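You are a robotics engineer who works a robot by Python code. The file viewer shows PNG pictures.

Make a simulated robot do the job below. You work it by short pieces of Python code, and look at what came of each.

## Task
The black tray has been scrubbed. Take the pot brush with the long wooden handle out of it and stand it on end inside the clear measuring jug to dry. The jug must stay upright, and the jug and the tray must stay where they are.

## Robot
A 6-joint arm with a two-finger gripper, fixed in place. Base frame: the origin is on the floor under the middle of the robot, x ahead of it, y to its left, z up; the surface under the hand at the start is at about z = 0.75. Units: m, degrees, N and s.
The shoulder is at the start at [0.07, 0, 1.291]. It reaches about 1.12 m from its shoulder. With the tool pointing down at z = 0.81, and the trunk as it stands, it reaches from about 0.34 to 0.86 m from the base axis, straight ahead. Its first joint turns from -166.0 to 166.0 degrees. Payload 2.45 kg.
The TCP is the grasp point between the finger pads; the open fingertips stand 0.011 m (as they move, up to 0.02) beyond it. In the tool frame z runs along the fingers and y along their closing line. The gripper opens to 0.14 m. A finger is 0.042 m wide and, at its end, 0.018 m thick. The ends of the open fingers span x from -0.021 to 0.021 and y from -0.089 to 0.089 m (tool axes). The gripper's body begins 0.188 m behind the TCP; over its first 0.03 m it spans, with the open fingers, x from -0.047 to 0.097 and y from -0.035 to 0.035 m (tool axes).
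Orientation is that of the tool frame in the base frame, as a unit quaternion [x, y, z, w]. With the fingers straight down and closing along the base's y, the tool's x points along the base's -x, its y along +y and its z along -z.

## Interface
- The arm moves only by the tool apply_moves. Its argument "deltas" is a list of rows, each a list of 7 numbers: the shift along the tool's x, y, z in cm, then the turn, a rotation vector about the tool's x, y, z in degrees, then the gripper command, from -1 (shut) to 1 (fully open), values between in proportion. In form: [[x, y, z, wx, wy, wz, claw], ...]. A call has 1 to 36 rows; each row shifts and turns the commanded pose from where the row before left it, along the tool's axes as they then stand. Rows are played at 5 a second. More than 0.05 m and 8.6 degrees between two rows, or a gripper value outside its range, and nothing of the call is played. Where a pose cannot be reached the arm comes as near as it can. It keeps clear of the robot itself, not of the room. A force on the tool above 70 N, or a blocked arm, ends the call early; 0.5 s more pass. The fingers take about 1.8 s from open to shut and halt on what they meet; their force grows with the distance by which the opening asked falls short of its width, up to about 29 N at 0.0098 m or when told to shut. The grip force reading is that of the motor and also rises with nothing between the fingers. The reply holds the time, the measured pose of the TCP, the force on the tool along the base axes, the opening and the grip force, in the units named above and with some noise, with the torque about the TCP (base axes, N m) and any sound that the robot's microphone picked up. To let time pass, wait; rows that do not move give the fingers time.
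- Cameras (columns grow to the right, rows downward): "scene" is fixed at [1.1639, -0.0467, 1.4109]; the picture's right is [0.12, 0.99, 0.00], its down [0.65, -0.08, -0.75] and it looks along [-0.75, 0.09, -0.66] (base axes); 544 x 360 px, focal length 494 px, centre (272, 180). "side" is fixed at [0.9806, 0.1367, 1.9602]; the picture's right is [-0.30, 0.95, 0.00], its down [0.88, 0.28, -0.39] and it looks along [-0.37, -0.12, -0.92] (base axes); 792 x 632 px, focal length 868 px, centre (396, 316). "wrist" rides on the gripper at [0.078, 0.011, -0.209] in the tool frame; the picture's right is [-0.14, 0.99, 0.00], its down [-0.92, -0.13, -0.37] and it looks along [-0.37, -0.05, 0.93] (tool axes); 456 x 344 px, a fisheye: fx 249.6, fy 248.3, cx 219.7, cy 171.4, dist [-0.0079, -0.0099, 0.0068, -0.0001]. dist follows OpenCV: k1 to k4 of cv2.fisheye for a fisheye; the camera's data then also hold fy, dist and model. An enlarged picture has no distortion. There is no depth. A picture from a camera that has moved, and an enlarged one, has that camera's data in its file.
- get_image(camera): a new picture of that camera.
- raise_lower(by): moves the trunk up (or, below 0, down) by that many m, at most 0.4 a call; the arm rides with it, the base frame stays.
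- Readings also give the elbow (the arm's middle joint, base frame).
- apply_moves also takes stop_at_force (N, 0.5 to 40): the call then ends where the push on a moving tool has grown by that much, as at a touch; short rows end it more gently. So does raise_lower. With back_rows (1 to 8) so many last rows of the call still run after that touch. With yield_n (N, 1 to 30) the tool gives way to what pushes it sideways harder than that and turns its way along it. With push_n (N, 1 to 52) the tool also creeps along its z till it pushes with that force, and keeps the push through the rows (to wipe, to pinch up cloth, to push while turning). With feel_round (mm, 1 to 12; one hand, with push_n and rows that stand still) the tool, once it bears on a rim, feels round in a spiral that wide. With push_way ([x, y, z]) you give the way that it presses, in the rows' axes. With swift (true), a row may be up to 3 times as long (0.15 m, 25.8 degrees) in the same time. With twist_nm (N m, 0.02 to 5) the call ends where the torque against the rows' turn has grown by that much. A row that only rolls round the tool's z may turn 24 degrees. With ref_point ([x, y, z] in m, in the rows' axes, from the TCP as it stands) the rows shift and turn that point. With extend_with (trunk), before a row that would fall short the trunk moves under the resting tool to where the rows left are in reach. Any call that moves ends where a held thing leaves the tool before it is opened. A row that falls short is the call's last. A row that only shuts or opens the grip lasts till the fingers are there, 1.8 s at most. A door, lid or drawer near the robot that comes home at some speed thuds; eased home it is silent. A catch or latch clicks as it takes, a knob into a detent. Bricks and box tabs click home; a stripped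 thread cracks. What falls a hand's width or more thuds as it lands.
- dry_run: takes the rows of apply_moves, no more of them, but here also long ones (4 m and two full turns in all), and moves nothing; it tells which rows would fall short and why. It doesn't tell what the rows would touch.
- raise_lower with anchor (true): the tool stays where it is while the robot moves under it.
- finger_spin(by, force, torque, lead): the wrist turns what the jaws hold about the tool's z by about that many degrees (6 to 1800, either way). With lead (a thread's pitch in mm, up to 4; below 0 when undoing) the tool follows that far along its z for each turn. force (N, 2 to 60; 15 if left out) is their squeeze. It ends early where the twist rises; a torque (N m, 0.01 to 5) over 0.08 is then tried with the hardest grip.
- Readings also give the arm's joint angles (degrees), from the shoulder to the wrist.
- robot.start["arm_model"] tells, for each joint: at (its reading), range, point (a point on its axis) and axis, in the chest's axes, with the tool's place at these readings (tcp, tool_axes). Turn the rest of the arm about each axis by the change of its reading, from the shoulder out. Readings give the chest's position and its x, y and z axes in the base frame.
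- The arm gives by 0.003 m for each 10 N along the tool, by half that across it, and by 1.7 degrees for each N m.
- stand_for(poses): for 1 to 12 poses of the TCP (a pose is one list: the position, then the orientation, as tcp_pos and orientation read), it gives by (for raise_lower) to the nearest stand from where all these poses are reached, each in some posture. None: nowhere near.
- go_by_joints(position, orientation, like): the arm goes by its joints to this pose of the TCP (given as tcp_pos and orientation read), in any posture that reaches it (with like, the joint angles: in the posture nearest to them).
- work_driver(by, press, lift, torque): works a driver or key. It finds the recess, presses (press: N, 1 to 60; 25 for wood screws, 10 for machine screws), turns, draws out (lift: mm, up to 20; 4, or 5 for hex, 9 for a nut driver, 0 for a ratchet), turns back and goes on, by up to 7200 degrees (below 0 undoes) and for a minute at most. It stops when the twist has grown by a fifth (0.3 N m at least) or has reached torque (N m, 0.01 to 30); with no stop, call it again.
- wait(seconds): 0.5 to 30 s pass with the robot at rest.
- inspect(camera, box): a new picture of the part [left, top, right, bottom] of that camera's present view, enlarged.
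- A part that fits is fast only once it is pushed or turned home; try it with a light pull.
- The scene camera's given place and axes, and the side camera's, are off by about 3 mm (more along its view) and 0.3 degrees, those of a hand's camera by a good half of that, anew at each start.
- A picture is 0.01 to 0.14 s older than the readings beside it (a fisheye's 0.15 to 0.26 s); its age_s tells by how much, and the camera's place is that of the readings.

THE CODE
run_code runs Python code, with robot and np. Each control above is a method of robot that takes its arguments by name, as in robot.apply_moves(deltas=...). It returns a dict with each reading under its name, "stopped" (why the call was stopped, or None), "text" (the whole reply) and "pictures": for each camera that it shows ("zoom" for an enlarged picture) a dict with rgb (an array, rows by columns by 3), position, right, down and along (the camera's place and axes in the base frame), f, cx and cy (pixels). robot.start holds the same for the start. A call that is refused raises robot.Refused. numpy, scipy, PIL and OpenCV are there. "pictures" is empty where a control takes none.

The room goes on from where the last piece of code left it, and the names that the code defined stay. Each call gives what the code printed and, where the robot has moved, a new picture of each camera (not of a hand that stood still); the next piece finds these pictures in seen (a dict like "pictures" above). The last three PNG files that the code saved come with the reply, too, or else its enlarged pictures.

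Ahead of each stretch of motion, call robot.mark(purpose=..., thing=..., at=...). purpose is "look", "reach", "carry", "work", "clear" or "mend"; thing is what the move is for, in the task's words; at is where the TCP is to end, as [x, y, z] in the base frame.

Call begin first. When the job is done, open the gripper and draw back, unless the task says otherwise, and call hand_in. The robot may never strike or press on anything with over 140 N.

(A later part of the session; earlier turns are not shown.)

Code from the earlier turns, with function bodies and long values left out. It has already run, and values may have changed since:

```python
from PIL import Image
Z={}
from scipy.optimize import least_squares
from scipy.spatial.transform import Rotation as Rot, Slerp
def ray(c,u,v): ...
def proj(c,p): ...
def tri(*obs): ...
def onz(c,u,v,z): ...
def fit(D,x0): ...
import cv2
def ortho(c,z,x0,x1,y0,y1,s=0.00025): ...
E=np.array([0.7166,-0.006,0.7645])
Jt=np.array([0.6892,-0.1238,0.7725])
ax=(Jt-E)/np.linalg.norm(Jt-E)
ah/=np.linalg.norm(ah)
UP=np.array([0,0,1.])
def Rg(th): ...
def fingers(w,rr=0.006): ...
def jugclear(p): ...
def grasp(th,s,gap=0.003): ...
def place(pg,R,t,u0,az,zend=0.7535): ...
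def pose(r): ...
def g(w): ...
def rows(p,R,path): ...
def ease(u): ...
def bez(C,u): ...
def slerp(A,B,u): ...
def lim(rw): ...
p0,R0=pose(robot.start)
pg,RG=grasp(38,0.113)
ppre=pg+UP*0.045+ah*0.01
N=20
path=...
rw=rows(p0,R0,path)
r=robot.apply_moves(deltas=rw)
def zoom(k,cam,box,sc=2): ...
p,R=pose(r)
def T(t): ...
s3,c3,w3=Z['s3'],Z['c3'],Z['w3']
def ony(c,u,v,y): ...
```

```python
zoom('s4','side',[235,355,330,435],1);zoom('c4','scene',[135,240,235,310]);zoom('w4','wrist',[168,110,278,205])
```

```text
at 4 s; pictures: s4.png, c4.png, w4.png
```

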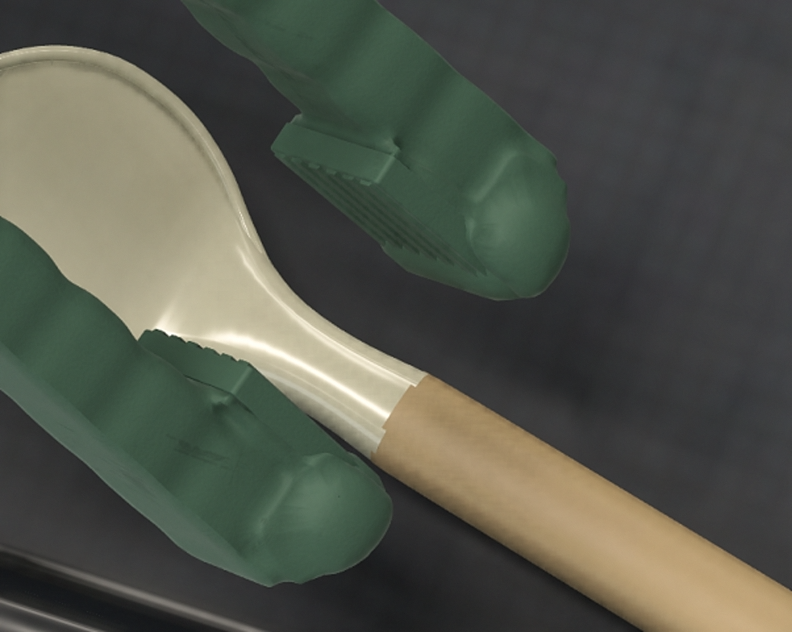

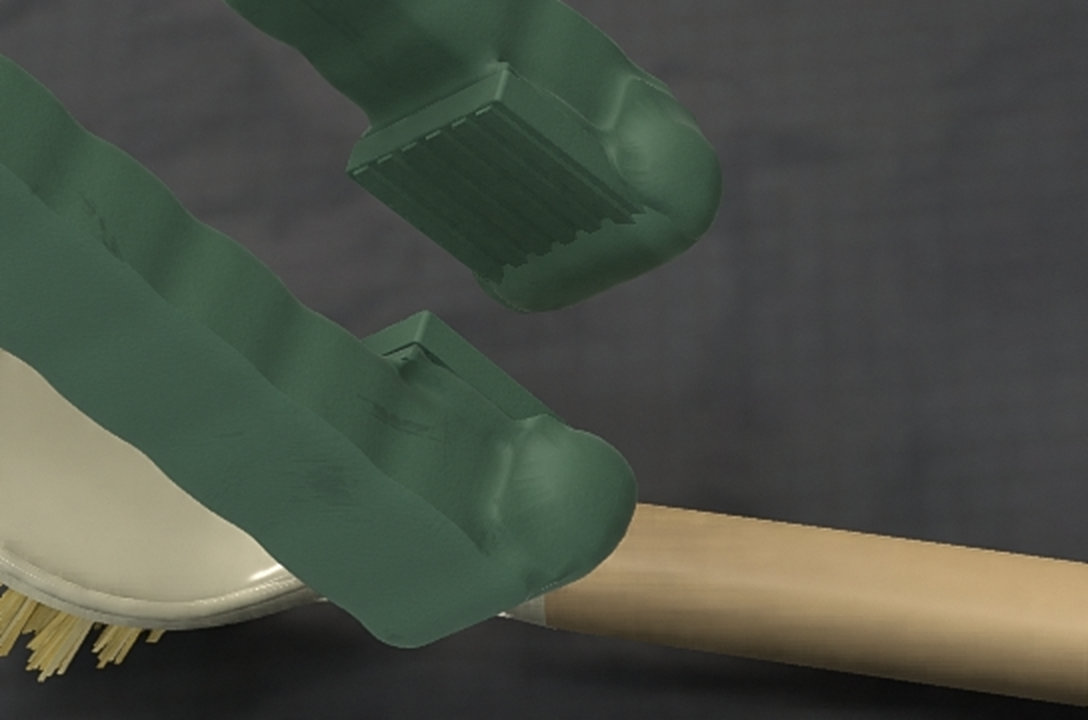

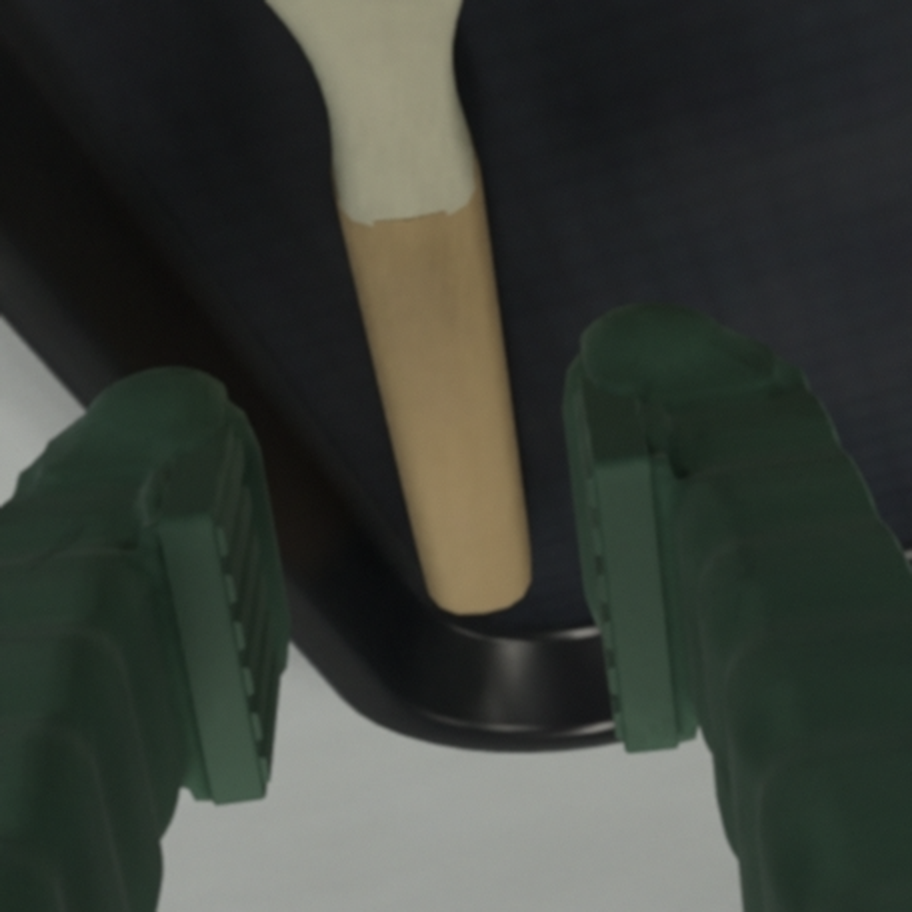

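```python
s4,c4,w4=Z['s4'],Z['c4'],Z['w4']
obs={'far -x':((s4,378,183),(c4,497/2,103/2),(w4,627/2,752/2)),
'far +x':((s4,272,152),(c4,347/2,172/2),(w4,597/2,463/2)),
'near -x':((s4,248,363),(c4,427/2,311/2),(w4,264/2,797/2)),
'near +x':((s4,147,330),(w4,211/2,516/2))}
for k,o in obs.items():
    print(k,T(tri(*o)),T(tri(*o[:2])))
def sph(D,x0):
    def f(x):
        out=[]
        for c,sc,L in D:
            for u,v in L:
                o,d=ray(c,u/sc,v/sc);q=R@x[:3]+p-o;out.append(np.linalg.norm(q-d*(q@d))-x[3])
        return out
    s=least_squares(f,x0);return s.x,np.abs(s.fun).max()
print(sph([(s4,1,[(569,240),(556,275),(530,297),(566,200)]),(c4,2,[(721,180),(708,140),(707,228),(685,250)])],[-.012,.028,.005,.01]))
print(sph([(s4,1,[(391,510),(380,480),(380,545),(360,462)]),(c4,2,[(637,495),(625,460),(595,432),(620,545)])],[-.012,-.028,.005,.01]))
print(sph([(w4,2,[(640,304),(600,317),(582,345),(690,313)]),(c4,2,[(530,312),(500,303),(480,283),(560,307)]),(s4,1,[(395,263),(420,276)])],[.012,.028,.005,.01]))
# handle axis from silhouettes in the wrist picture
for L,Rr in (((340,215),(483,195)),((425,580),(530,567))):
    o,d=ray(w4,(L[0]+Rr[0])/4,(L[1]+Rr[1])/4)
    A=np.stack([d,-ax,-R[:,1]],1);print(np.linalg.solve(A,E-o))
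o,d=ray(w4,(211+597)/4,(516+463)/4);o=(o-p)@R;d=d@R;print('pad mid',o+d*(-.026-o[2])/d[2])
```

```text
far -x (array([-0.0171,  0.0177, -0.0266]), [0.0015, 0.0009, 0.0023]) (array([-0.0176,  0.0161, -0.027 ]), [0.0002, 0.0002])
far +x (array([ 0.0143,  0.0178, -0.0266]), [0.0021, 0.0004, 0.0024]) (array([ 0.0117,  0.0151, -0.0283]), [0.0001, 0.0001])
near -x (array([-0.0169, -0.0199, -0.0271]), [0.0016, 0.0009, 0.0021]) (array([-0.0173, -0.0214, -0.0277]), [0.0006, 0.0006])
near +x (array([ 0.0139, -0.0199, -0.0268]), [0.002, 0.002]) (array([ 0.0139, -0.0199, -0.0268]), [0.002, 0.002])
(array([-0.0132,  0.0249,  0.0026,  0.0127]), np.float64(0.00035424517089708944))
(array([-0.0163, -0.0317,  0.0044,  0.0101]), np.float64(0.0002511826544653699))
(array([0.0055, 0.028 , 0.0032, 0.0144]), np.float64(0.0014127966635244012))
[0.2662 0.1108 0.0027]
[0.3604 0.0004 0.0025]
pad mid [ 0.0133  0.0012 -0.026 ]
at 4 s; pictures: none, as the robot has not moved
```

```python
def fingers2(w):
    pts=[]
    for sg in (1,-1):
      for sx in (1,-1):
        pts.append([sx*0.0105,sg*(w/2+0.011),0.0065,0.0115])
        for z in np.arange(0.005,-0.15,-0.003):
            pts.append([sx*(0.0125-z*0.03),sg*(w/2+0.024),z,0.003])
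    a=np.array(pts);return a[:,:3],a[:,3]
corr=np.array([-0.002,0.0,-0.002])
E=np.array([0.7166,-0.006,0.7645])+corr;Jt=np.array([0.6892,-0.1238,0.7725])+corr
for s in (0.105,0.11,0.113,0.116,0.12):
    q=E+ax*s;q[2]=0.7768
    out=[]
    for u0,t in ((-0.032,22),(-0.032,25),(-0.032,27),(-0.032,29),(-0.024,22)):
        p2,R2=place(q,RG,t,u0,325);F,rr=fingers2(0.026)
        out.append(round(1000*(jugclear(F@R2.T+p2)-rr).min(),1))
    print(s,q,np.array(out))
```

```text
0.105 [ 0.6909 -0.108   0.7768] [3.7 8.4 8.3 6.3 8.6]
0.11 [ 0.6897 -0.1129  0.7768] [6.5 9.2 7.2 5.  8.1]
0.113 [ 0.6891 -0.1158  0.7768] [8.1 8.7 6.5 4.2 7.5]
0.116 [ 0.6884 -0.1187  0.7768] [9.7 8.1 5.8 3.3 6.9]
0.12 [ 0.6875 -0.1226  0.7768] [10.5  7.2  4.7  2.1  6.1]
at 4 s; pictures: none, as the robot has not moved
```

```python
pg=E+ax*0.112;pg[2]=0.7765
p,R=pose(r)
N=8
path=[(bez([p,pg+UP*0.02,pg],ease(i/N)),slerp(R,RG,i/N),g(0.031)) for i in range(1,N+1)]
robot.mark(purpose='reach',thing='pot brush with the long wooden handle',at=pg.tolist())
r=robot.apply_moves(deltas=rows(p,R,path),stop_at_force=3);print(r['text'])
zoom('s5','side',[200,330,390,485],1);zoom('c5','scene',[100,220,290,350]);zoom('w5','wrist',[150,80,290,220])
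```

```text
t: 7.3
tcp_pos: [0.6894, -0.1143, 0.7779]
orientation: [-0.587, 0.741, 0.201, 0.258]
contact_force: [0.5, 0.6, -0.3]
torque: [-0.03, 0.03, -0.02]
grip_width: 0.0308
finger_force: 0.0
joint angles: [28.2, 78.2, 0.0, 70.3, 47.6, 54.0, -141.8]
elbow: [0.4353, -0.1965, 1.3332]
joints allow a turn about the tool's z of: [310.0, -30.0]
trunk travel left (down, up): [-0.101, 0.129]
chest position: [0.0404, 0.0011, 1.2899]
chest axes: [[1.0, 0.0, -0.0001], [0.0, 1.0, 0.0], [0.0001, 0.0, 1.0]]
at 7 s; pictures: scene, wrist, side, s5.png, c5.png, w5.png
```

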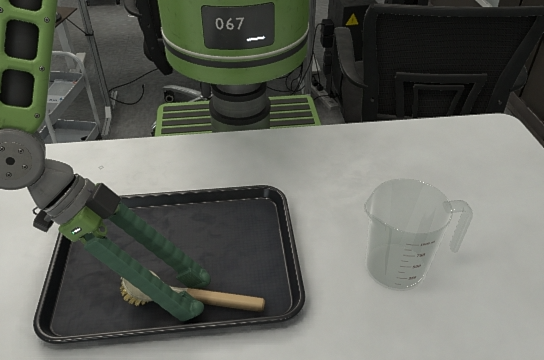

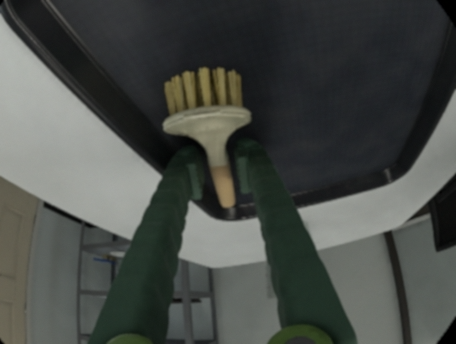

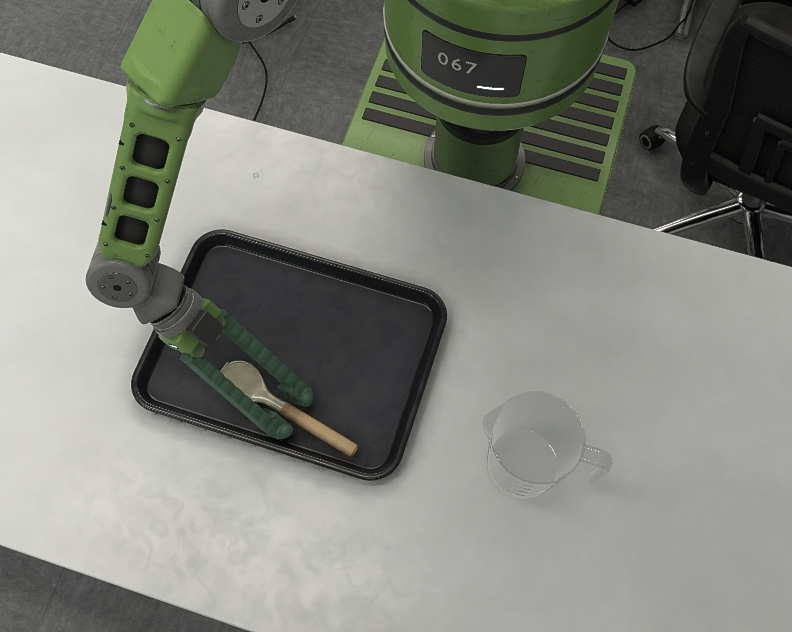

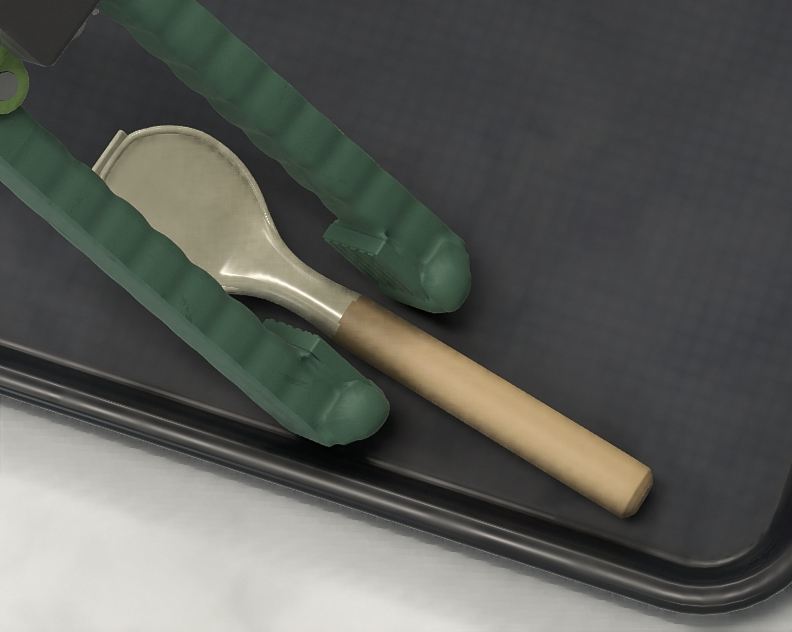

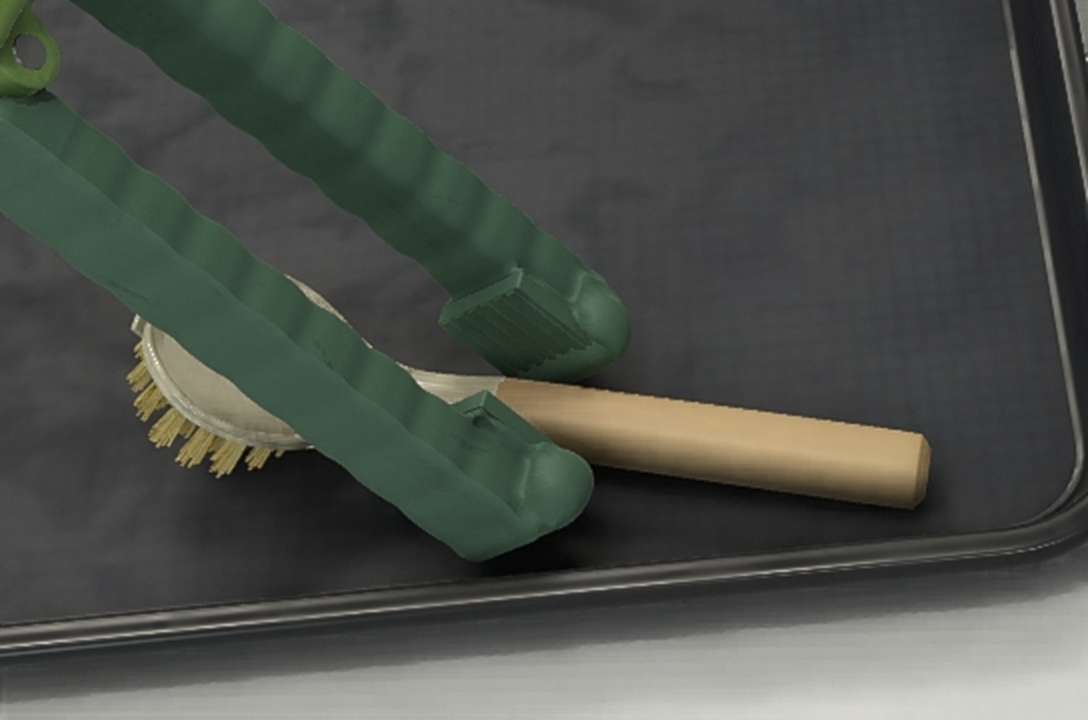

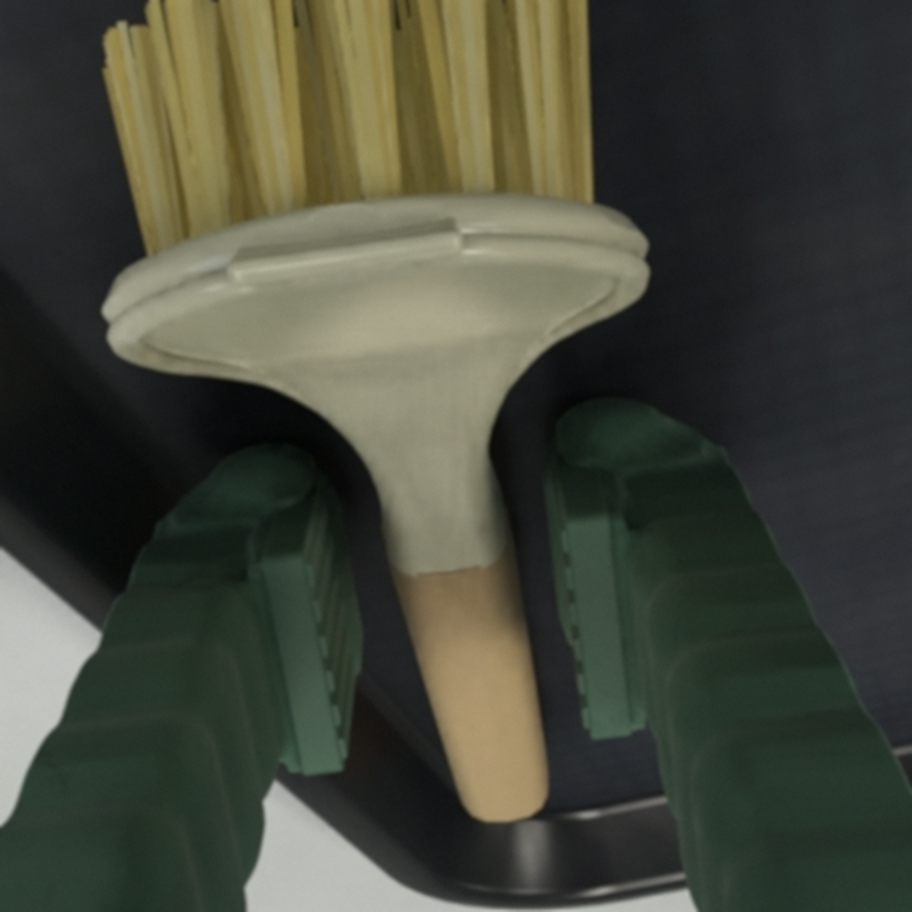

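```python
p,R=pose(r)
robot.mark(purpose='reach',thing='pot brush with the long wooden handle',at=(p-UP*0.002).tolist())
r=robot.apply_moves(deltas=rows(p,R,[(p-UP*0.002,R,g(0.031)),(p-UP*0.002,R,-1),(p-UP*0.002,R,-1)]));print(r['text'])
zoom('s6','side',[200,330,390,485],1);zoom('c6','scene',[100,220,290,350]);zoom('w6','wrist',[150,80,290,220])
```

```text
t: 8.8
tcp_pos: [0.6873, -0.1148, 0.7768]
orientation: [-0.587, 0.74, 0.202, 0.258]
contact_force: [-1.3, 0.7, 4.0]
mean force: [-1.88, 0.45, 5.1]
torque: [-0.18, 0.08, -0.05]
grip_width: 0.0195
finger_force: 28.7
joint angles: [28.3, 78.3, 0.0, 70.3, 47.6, 54.0, -141.7]
elbow: [0.4353, -0.1965, 1.3332]
joints allow a turn about the tool's z of: [310.0, -30.0]
trunk travel left (down, up): [-0.101, 0.129]
chest position: [0.0399, 0.0012, 1.2899]
chest axes: [[1.0, 0.0, 0.0004], [0.0, 1.0, -0.0001], [-0.0004, 0.0001, 1.0]]
at 9 s; pictures: scene, wrist, side, s6.png, c6.png, w6.png
```

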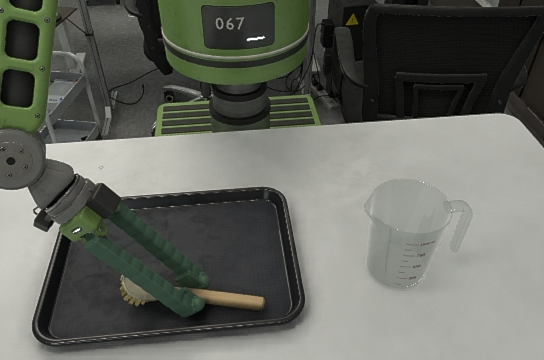

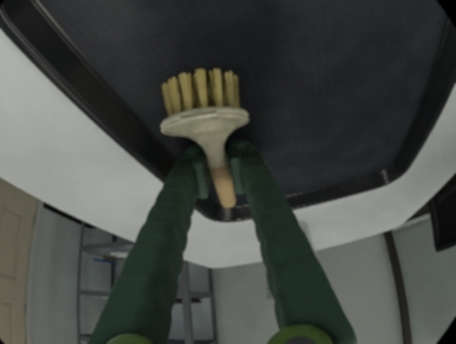

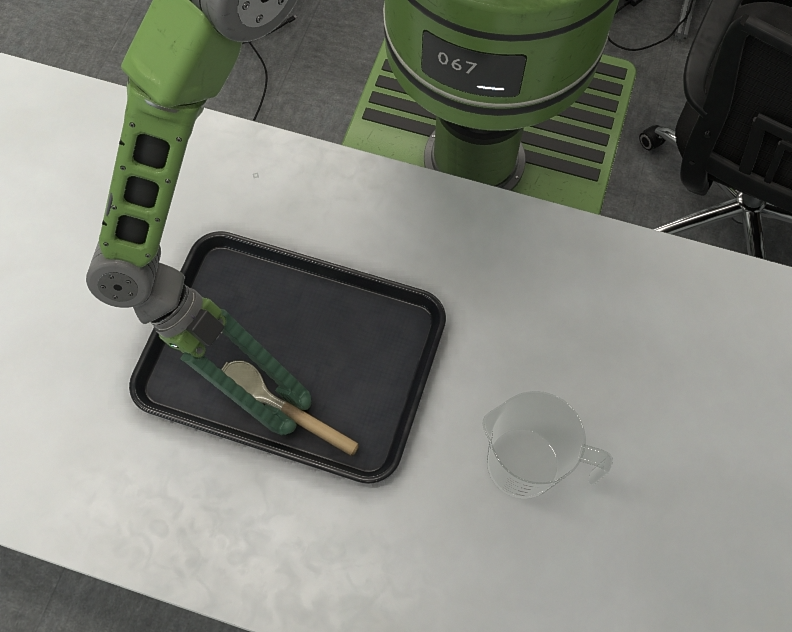

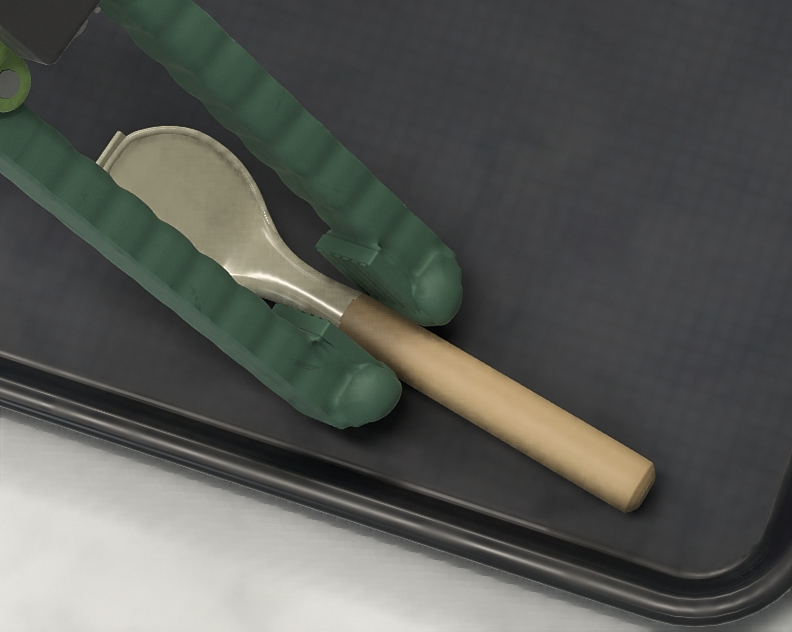

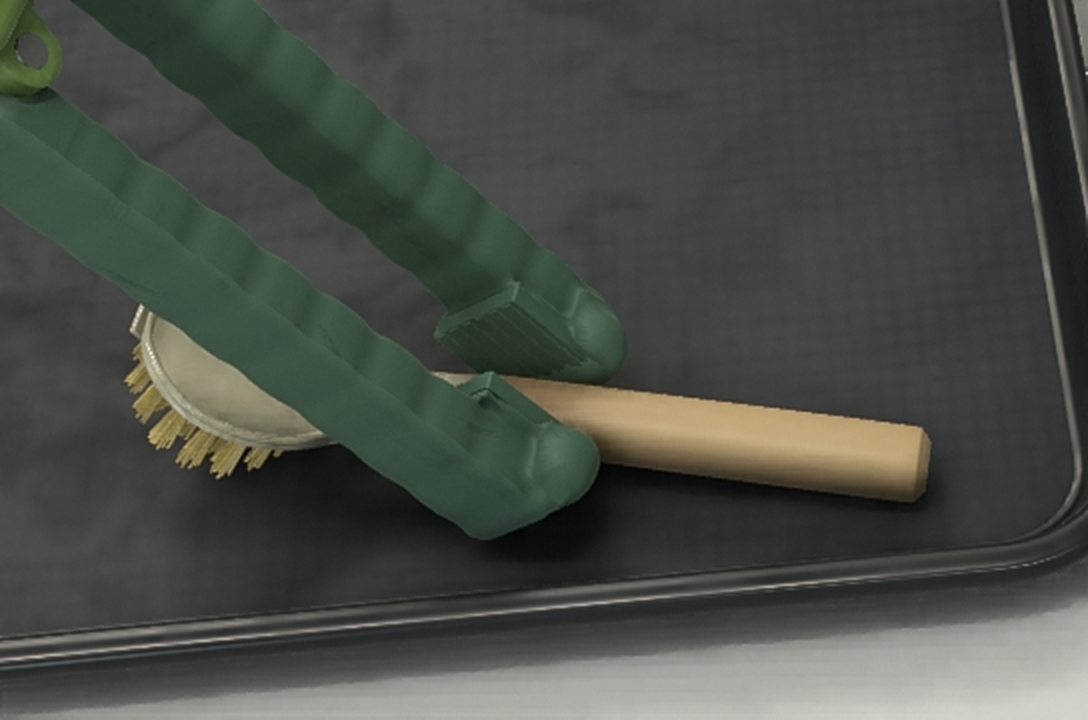

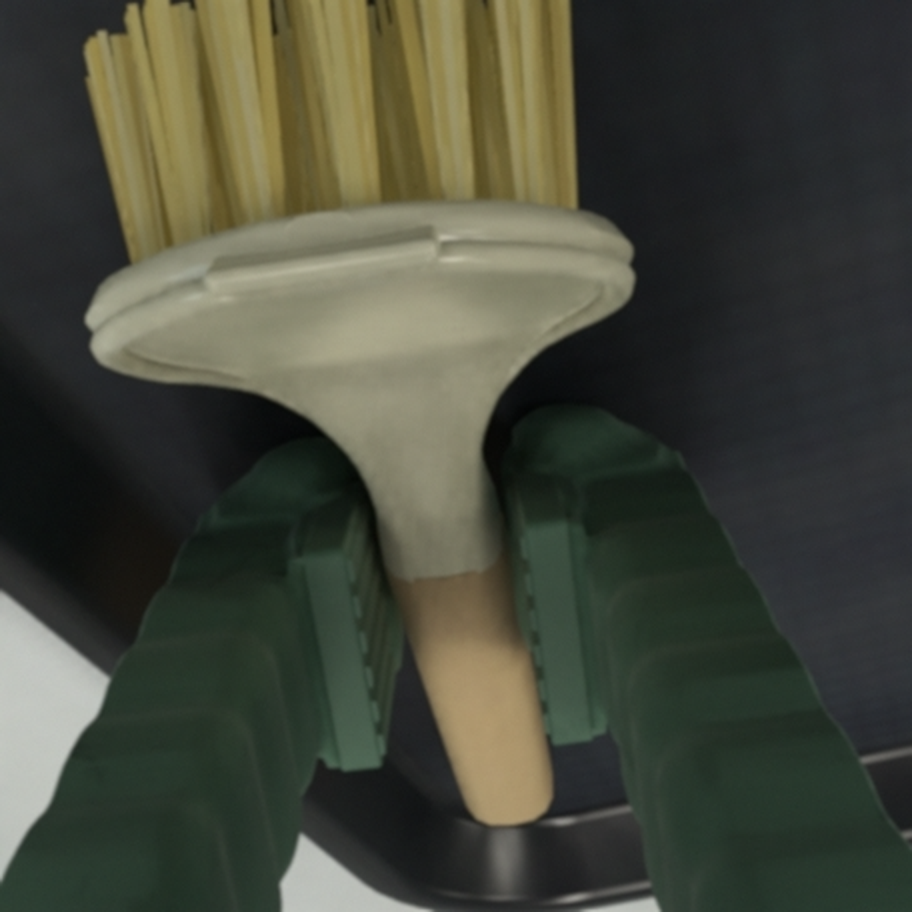

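```python
p,R=pose(r);pG,RGm=p,R
N=7
tgt=p+UP*0.07+np.array([0,0.005,0])
path=[(bez([p,p+UP*0.035,tgt],ease(i/N)),R,-1) for i in range(1,N+1)]
p2,R2=place(pG,RG,25,-0.032,325)
robot.mark(purpose='carry',thing='pot brush with the long wooden handle',at=p2.tolist())
r=robot.apply_moves(deltas=rows(p,R,path));print(r['text'])
zoom('s7','side',[190,345,380,500],1);zoom('c7','scene',[90,195,280,325]);zoom('w7','wrist',[150,80,290,220])
```

```text
t: 10.8
tcp_pos: [0.6888, -0.1095, 0.8462]
orientation: [-0.588, 0.74, 0.201, 0.257]
contact_force: [-0.7, 0.5, 0.4]
torque: [0.04, -0.01, 0.03]
grip_width: 0.0
finger_force: 14.1
joint angles: [27.8, 69.6, 0.0, 77.4, 47.0, 54.8, -140.2]
elbow: [0.4255, -0.1892, 1.3988]
joints allow a turn about the tool's z of: [310.0, -30.0]
trunk travel left (down, up): [-0.101, 0.129]
chest position: [0.0402, 0.0011, 1.2899]
chest axes: [[1.0, 0.0, 0.0001], [0.0, 1.0, 0.0], [-0.0001, 0.0, 1.0]]
stopped in row 7: the held thing left the tool; the commanded pose is now the measured one
at 11 s; pictures: scene, wrist, side, s7.png, c7.png, w7.png
```

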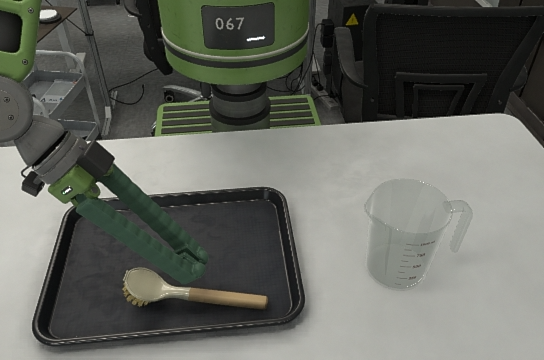

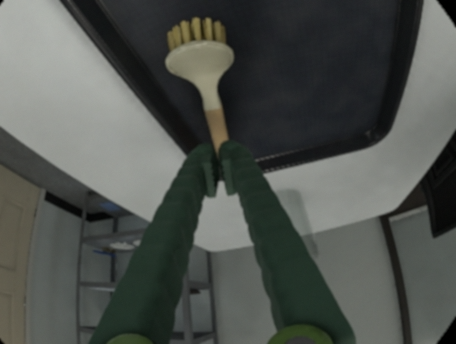

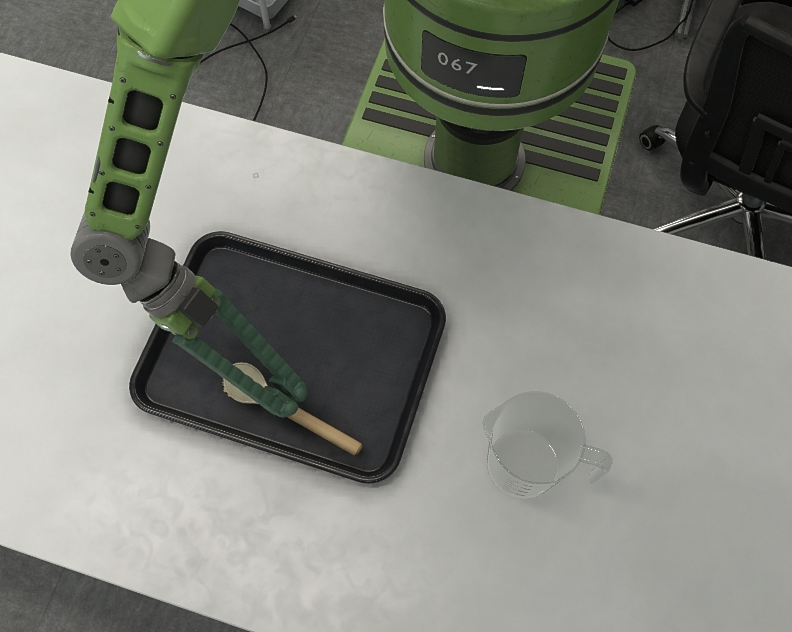

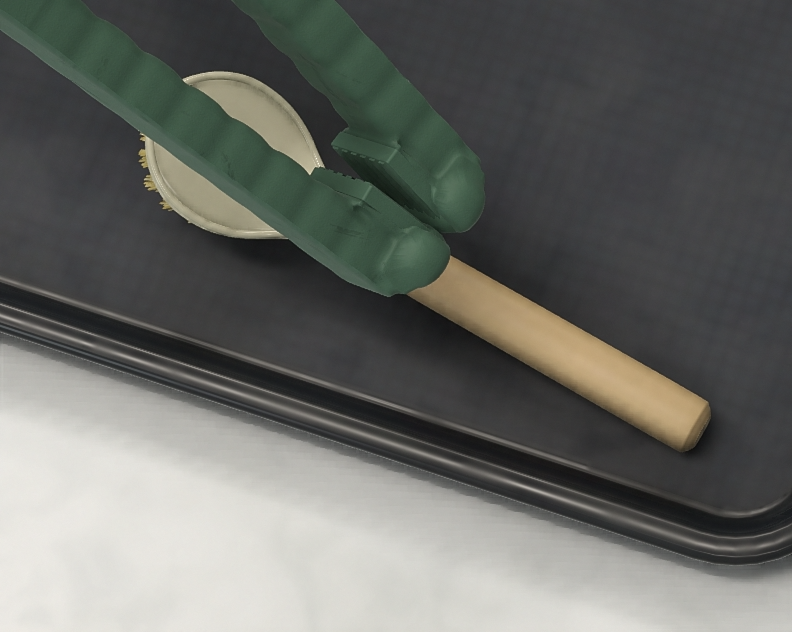

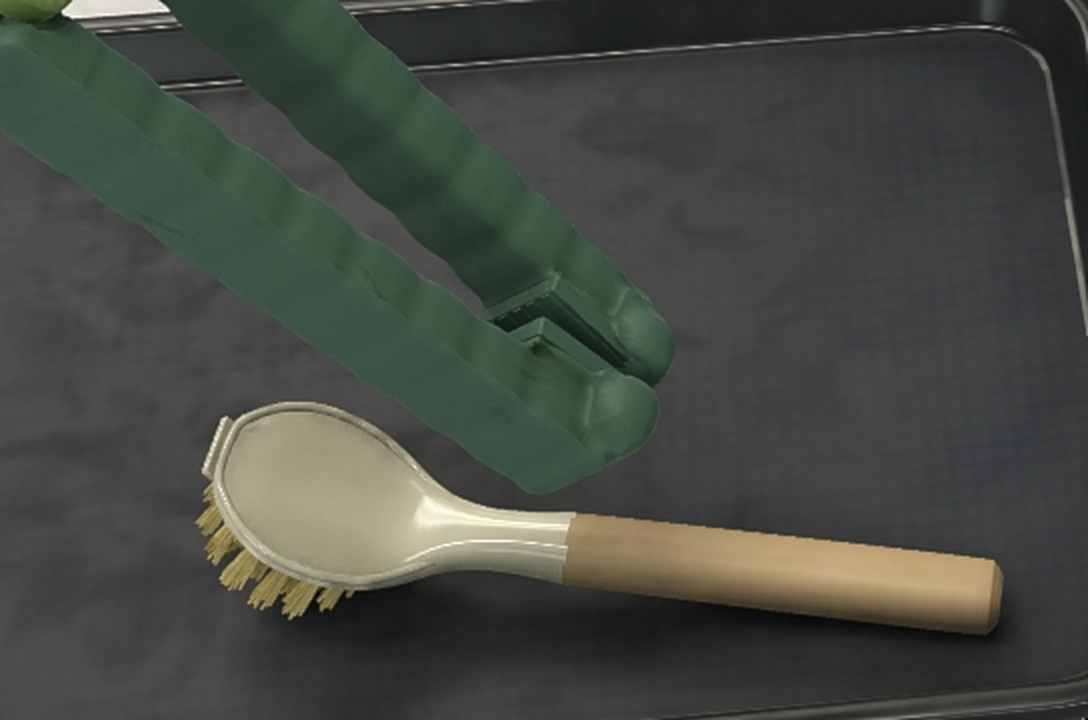

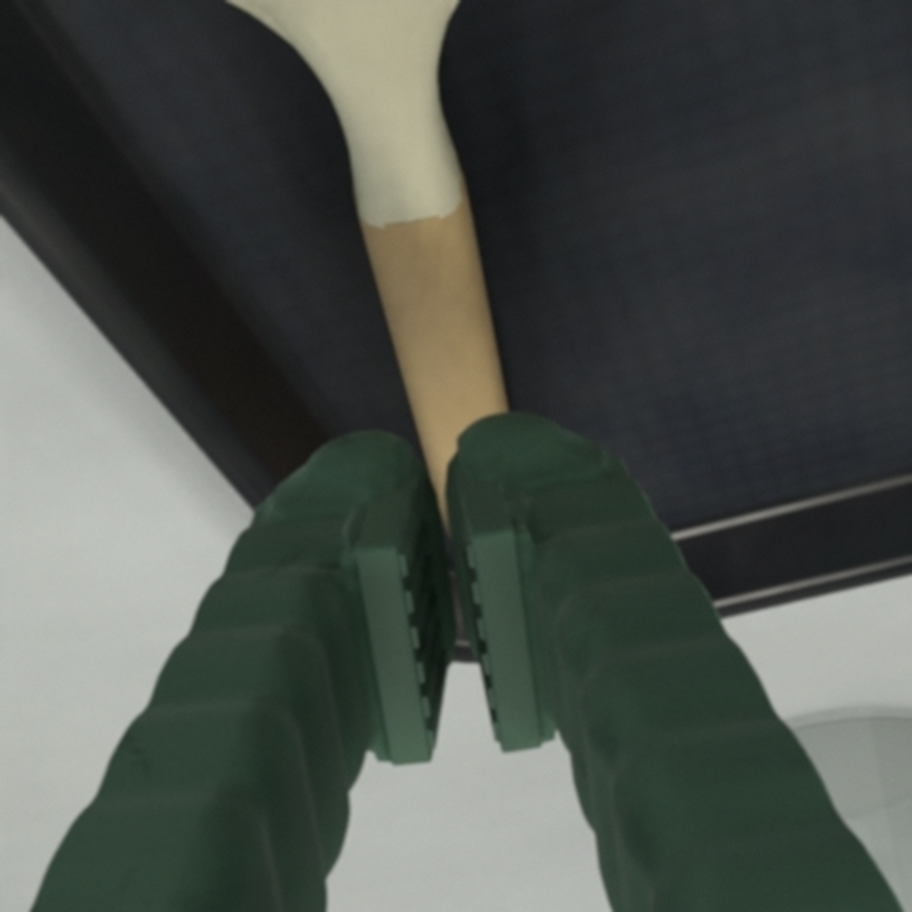

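```python
s6,c6,w6,s7,c7,w7=[Z[k] for k in('s6','c6','w6','s7','c7','w7')]
p,R=pG,RGm
print('far -x',T(tri((s6,371,266),(c6,514/2,302/2))))
print('near -x',T(tri((s6,329,322),(c6,491/2,372/2))))
print('far +x',T(tri((s6,317,248),(c6,435/2,337/2))))
j6=tri((s6,349,313),(c6,498/2,412/2));e6=tri((s6,642,488),(c6,924/2,465/2))
print('joint',T(j6),'end',T(e6),e6)
print('before',(Jt-corr-p)@R,(E-corr-p)@R)
print('scraper',tri((s6,121,131),(c6,141/2,300/2)))
p,R=pose(r)
print('closed far -x',T(tri((s7,390,164),(c7,551/2,292/2))))
print('closed near -x',T(tri((s7,371,184),(c7,541/2,318/2))))
print('end now',tri((s7,698,428),(c7,995/2,598/2)))
print('joint now',tri((c7,568/2,549/2),(w7,410/2,190/2)))
# overlay: contact line on the far pad
im=cv2.resize(c6['rgb'],None,fx=4,fy=4,interpolation=cv2.INTER_CUBIC)
im=(255*(im/255.)**0.6).astype(np.uint8)
a,b=[tuple(map(int,4*proj(c6,q+RGm[:,1]*0.0095))) for q in (j6[0]+(j6[0]-e6[0])*.2,e6[0])]
cv2.line(im,a,b,(255,0,0),1)
Image.fromarray(im[450:1150,700:1500]).save('o6.png')
zoom('c8','scene',[155,228,235,292]);zoom('w8','wrist',[150,5,260,150])
```

```text
far -x (array([-0.0174,  0.0079, -0.0266]), [0.0, 0.0])
near -x (array([-0.0169, -0.0159, -0.0272]), [0.0003, 0.0003])
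far +x (array([ 0.0134,  0.0076, -0.0272]), [0.0001, 0.0001])
joint (array([ 0.0101, -0.0027, -0.0021]), [0.0005, 0.0005]) end (array([-0.0798, -0.0017,  0.0775]), [0.001, 0.001]) (array([ 0.7143, -0.0075,  0.7654]), [0.001, 0.001])
before [ 0.0092 -0.0039 -0.0018] [-0.0808 -0.0036  0.0794]
scraper (array([ 0.6557, -0.22  ,  0.7955]), [0.0011, 0.0011])
closed far -x (array([-0.0167,  0.0018, -0.0268]), [0.0004, 0.0004])
closed near -x (array([-0.0159, -0.0069, -0.0274]), [0.0001, 0.0001])
end now (array([ 0.7129, -0.0027,  0.7651]), [0.0007, 0.0007])
joint now (array([ 0.6882, -0.1187,  0.7745]), [0.0016, 0.0016])
at 11 s; pictures: o6.png, c8.png, w8.png
```

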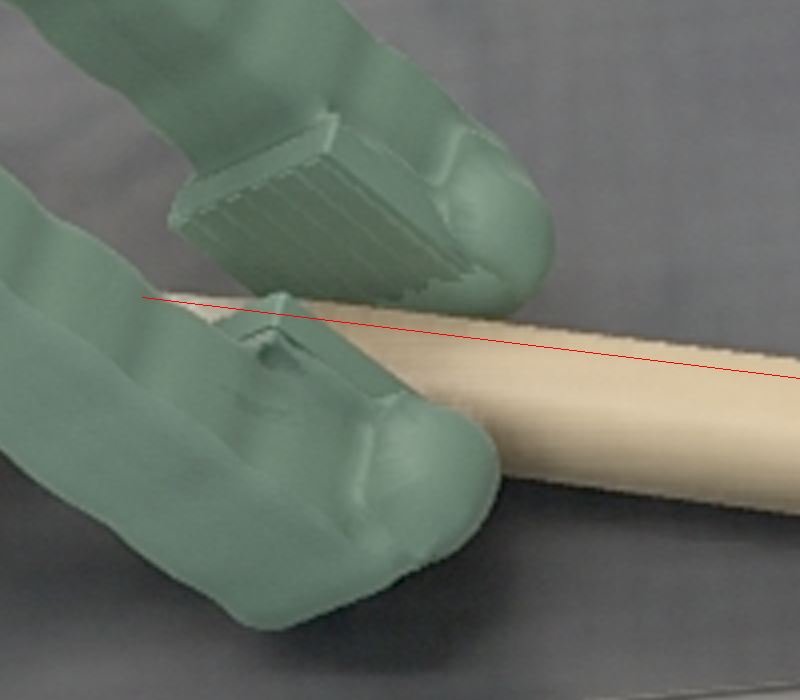

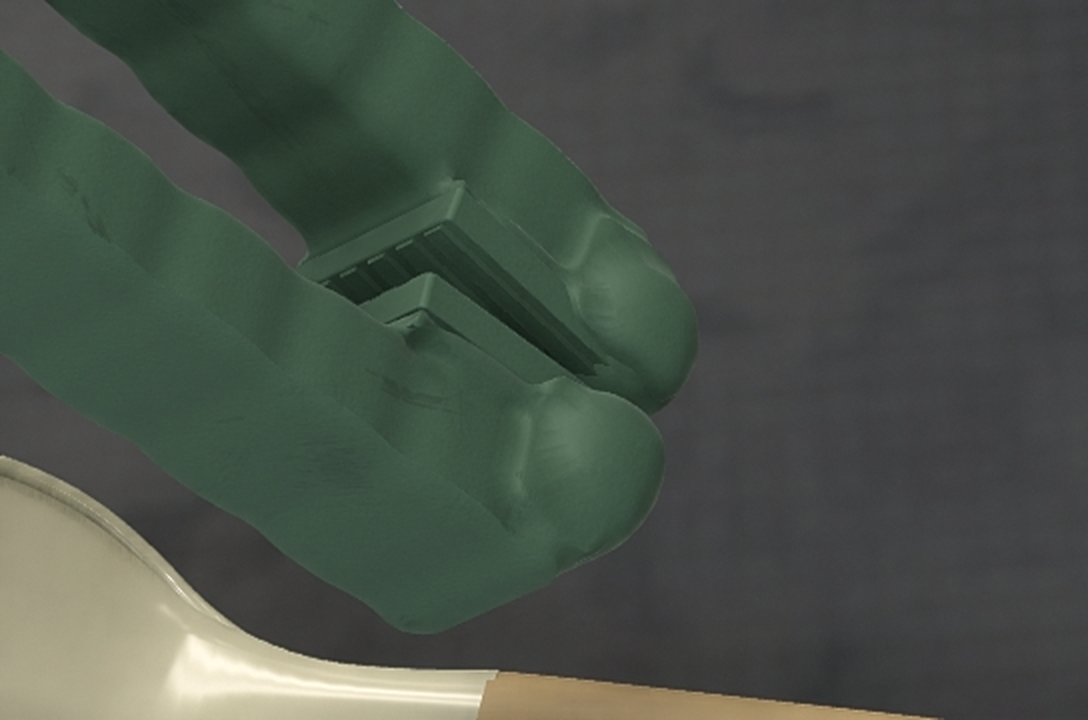

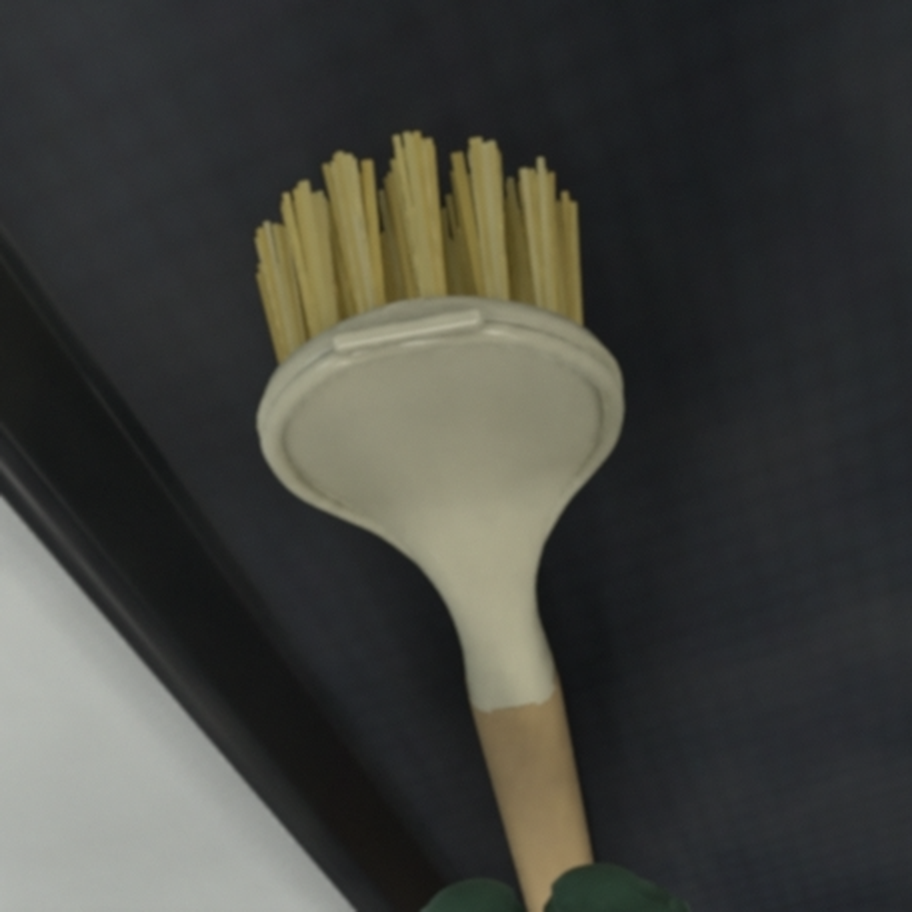

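```python
O={'sb':[(170,122),(210,130),(250,163),(140,127),(105,250),(135,280),(180,299),(220,302),(95,215)],
'cb':[(105,110),(135,119),(160,142),(80,113),(55,160),(68,187),(95,207),(130,214),(155,210)],
'wb':[(150,174),(175,180),(125,181),(100,205),(92,264),(110,273),(135,269),(160,253)]}
def ell(x):
    yaw,pit,rol=np.radians(x[3:6])
    h=np.array([np.cos(yaw),np.sin(yaw),0]);e1=h*np.cos(pit)+UP*np.sin(pit);e2=np.cross(-UP,h)
    e2=e2*np.cos(rol)+np.cross(e1,e2)*np.sin(rol)
    t=np.linspace(0,2*np.pi,1500)[:,None]
    return x[:3]+x[6]*np.cos(t)*e1+x[7]*np.sin(t)*e2
def res(x,O):
    C=ell(x);out=[]
    for k in O:
        for u,v in O[k]:
            o,d=ray(Z[k],u,v);q=C-o;w=q-np.outer(q@d,d);n=np.linalg.norm(w,axis=1);i=n.argmin()
            qc=x[:3]-o;wc=qc-d*(qc@d)
            out.append(n[i]*np.sign(w[i]@wc)-0.003)
    return np.array(out)*1000
f=least_squares(res,[.674,-.19,.79,257,33,0,.028,.024],args=(O,),x_scale=[.001]*3+[1]*3+[.001]*2,diff_step=1e-4)
print(f.x,np.abs(f.fun).max());H0=f.x
O2={'s7':[(225,71),(265,80),(298,115),(146,155),(160,195),(190,224),(230,237)],
'c7':[(x/2,y/2) for x,y in [(300,402),(350,413),(395,448),(255,409),(213,490),(240,545),(285,577),(345,590),(390,584)]]}
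f=least_squares(lambda x:np.r_[res(np.r_[x,H0[6:]],O2),(x[3:]-H0[3:6]-[1,0,0])*.2],H0[:6],x_scale=[.001]*3+[1]*3,diff_step=1e-4)
print(f.x,np.abs(f.fun).max());H1=np.r_[f.x,H0[6:]]
O3={'w8':[(x/2,y/2) for x,y in [(257,425),(270,375),(300,343),(275,478),(310,507),(624,400),(610,355),(570,320),(610,448),(585,477)]]}
f=least_squares(lambda x:res(np.r_[x,H1[3:]],O3),H1[:3],x_scale=[.001]*3,diff_step=1e-4)
print('wrist only',f.x,np.abs(f.fun).max())
p,R=pose(r);print((f.x-p)@R,(H1[:3]-p)@R)
print('scraper',tri((c7,226/2,417/2),(Z['w8'],479/2,314/2)),tri((c7,204/2,472/2),(Z['w8'],333/2,343/2)))
for uv in [(0,305),(300,420),(600,532)]: print('rim in',onz(s7,*uv,0.773))
Image.fromarray(ortho(s7,0.773,0.64,0.77,-0.24,0.01)).save('s7o.png')
```

```text
[  0.6742  -0.1895   0.7897 257.7     35.1197   0.093    0.03     0.0245] 1.8832880765464737
[  0.6763  -0.1855   0.7915 259.5833  35.7426  -0.6645] 0.8584618298882033
wrist only [ 0.6731 -0.1865  0.7947] 0.9106740105300384
[ 0.0936 -0.002  -0.0079] [ 0.0942 -0.0049 -0.0043]
scraper (array([ 0.6598, -0.2093,  0.8097]), [0.0008, 0.0008]) (array([ 0.6781, -0.2131,  0.8098]), [0.0011, 0.0011])
rim in [ 0.747  -0.2466  0.773 ]
rim in [ 0.7532 -0.133   0.773 ]
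rim in [ 0.7584 -0.0225  0.773 ]
at 11 s; pictures: s7o.png
```

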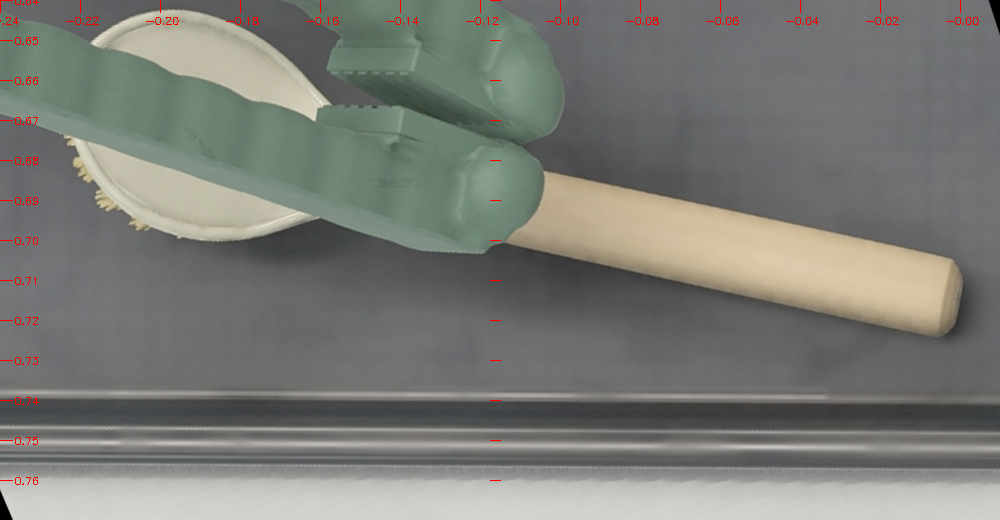

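```python
coff=RG@np.array([0.002,0.0028,0.003]);print('true = camera +',coff)
E=np.array([0.7131,-0.0015,0.765])+coff;Jt=np.array([0.6893,-0.119,0.7735])+coff;H=np.array([0.6757,-0.186,0.7912])+coff
ax=(Jt-E)/np.linalg.norm(Jt-E);ah=ax.copy();ah[2]=0;ah/=np.linalg.norm(ah)
RG=Rg(38);pg=H+RG[:,2]*0.006;print('grasp',pg)
F,rr=fingers2(0.07);W=F@RG.T+pg-coff
print('floor gap',(W[:,2]-rr).min()-0.7565,'wall',[(W[m,0]+rr[m]).max().round(4) for m in [W[:,2]<0.778]])
for u0,t in ((-0.012,21),(-0.02,24),(-0.028,27),(-0.034,27),(-0.034,30)):
    p2,R2=place(pg,RG,t,u0,325);W=F@R2.T+p2
    print(u0,t,p2,'lowest finger',(W[:,2]-rr).min().round(4),'clear',(jugclear(W)-rr).min().round(4))
p,R=pose(r)
N=15
path=[(bez([p,np.r_[pg[:2],0.85],np.r_[pg[:2],0.832],pg],ease(i/N)),slerp(R,RG,ease(i/N)),g(0.07)) for i in range(1,N+1)]
rw=rows(p,R,path);print(lim(rw))
p1,R1=place(pg,RG,15,-0.005,325,0.92);p2,R2=place(pg,RG,26,-0.028,325)
print(robot.dry_run(deltas=rows(p,R,path+[(pg+UP*.05,RG,0),(p1,R1,0),(p2,R2,0),(p2-R2[:,2]*.1,R2,0)]))['text'])
```

```text
true = camera + [-0.0027  0.0009 -0.0036]
grasp [ 0.6738 -0.1815  0.7829]
floor gap 0.00688542008899673 wall [np.float64(0.7359)]
-0.012 21 [0.6948 0.1949 0.9323] lowest finger 0.9102 clear 0.0145
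-0.02 24 [0.6958 0.1942 0.9293] lowest finger 0.9076 clear 0.012
-0.028 27 [0.6966 0.1937 0.9259] lowest finger 0.9045 clear 0.009
-0.034 27 [0.6917 0.1971 0.9259] lowest finger 0.9045 clear 0.0085
-0.034 30 [0.6988 0.1921 0.9219] lowest finger 0.901 clear 0.006
(15, np.float64(1.17), np.float64(0.17))
every row is in reach
at 11 s; pictures: scene, wrist, side
```

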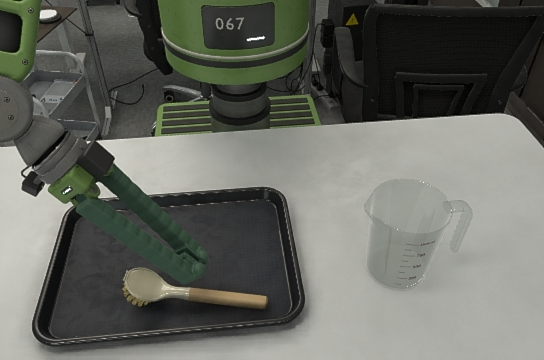

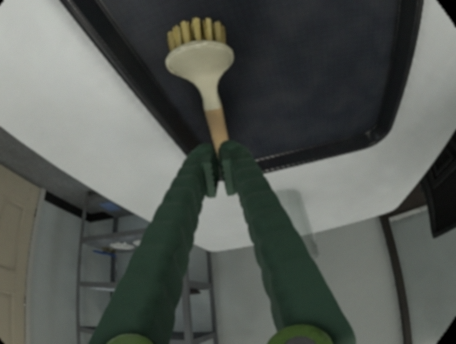

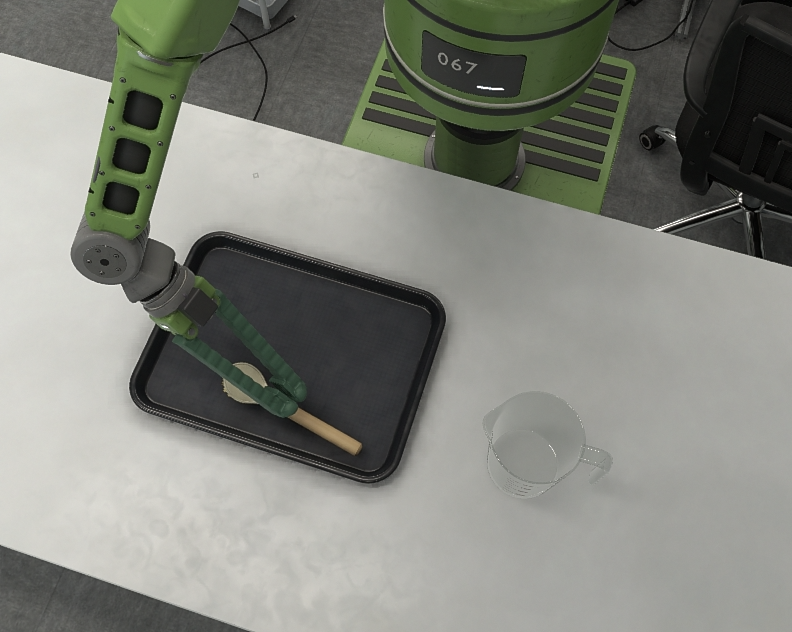

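```python
robot.mark(purpose='mend',thing='pot brush with the long wooden handle',at=pg.tolist())
r=robot.apply_moves(deltas=rw);print(r['text'])
zoom('s9','side',[170,310,380,478],1);zoom('c9','scene',[80,215,280,347]);zoom('w9','wrist',[150,100,290,240])
```

```text
t: 13.9
tcp_pos: [0.6724, -0.1817, 0.7839]
orientation: [-0.597, 0.733, 0.207, 0.254]
contact_force: [-0.2, -0.2, 0.1]
torque: [0.02, 0.0, 0.01]
grip_width: 0.0699
finger_force: 0.0
joint angles: [33.7, 80.3, 0.0, 63.4, 41.3, 60.2, -140.8]
elbow: [0.4163, -0.2301, 1.3221]
joints allow a turn about the tool's z of: [310.0, -30.0]
trunk travel left (down, up): [-0.101, 0.129]
chest position: [0.0404, 0.0011, 1.2898]
chest axes: [[1.0, 0.0, -0.0001], [0.0, 1.0, 0.0], [0.0001, 0.0, 1.0]]
at 14 s; pictures: scene, wrist, side, s9.png, c9.png, w9.png
```

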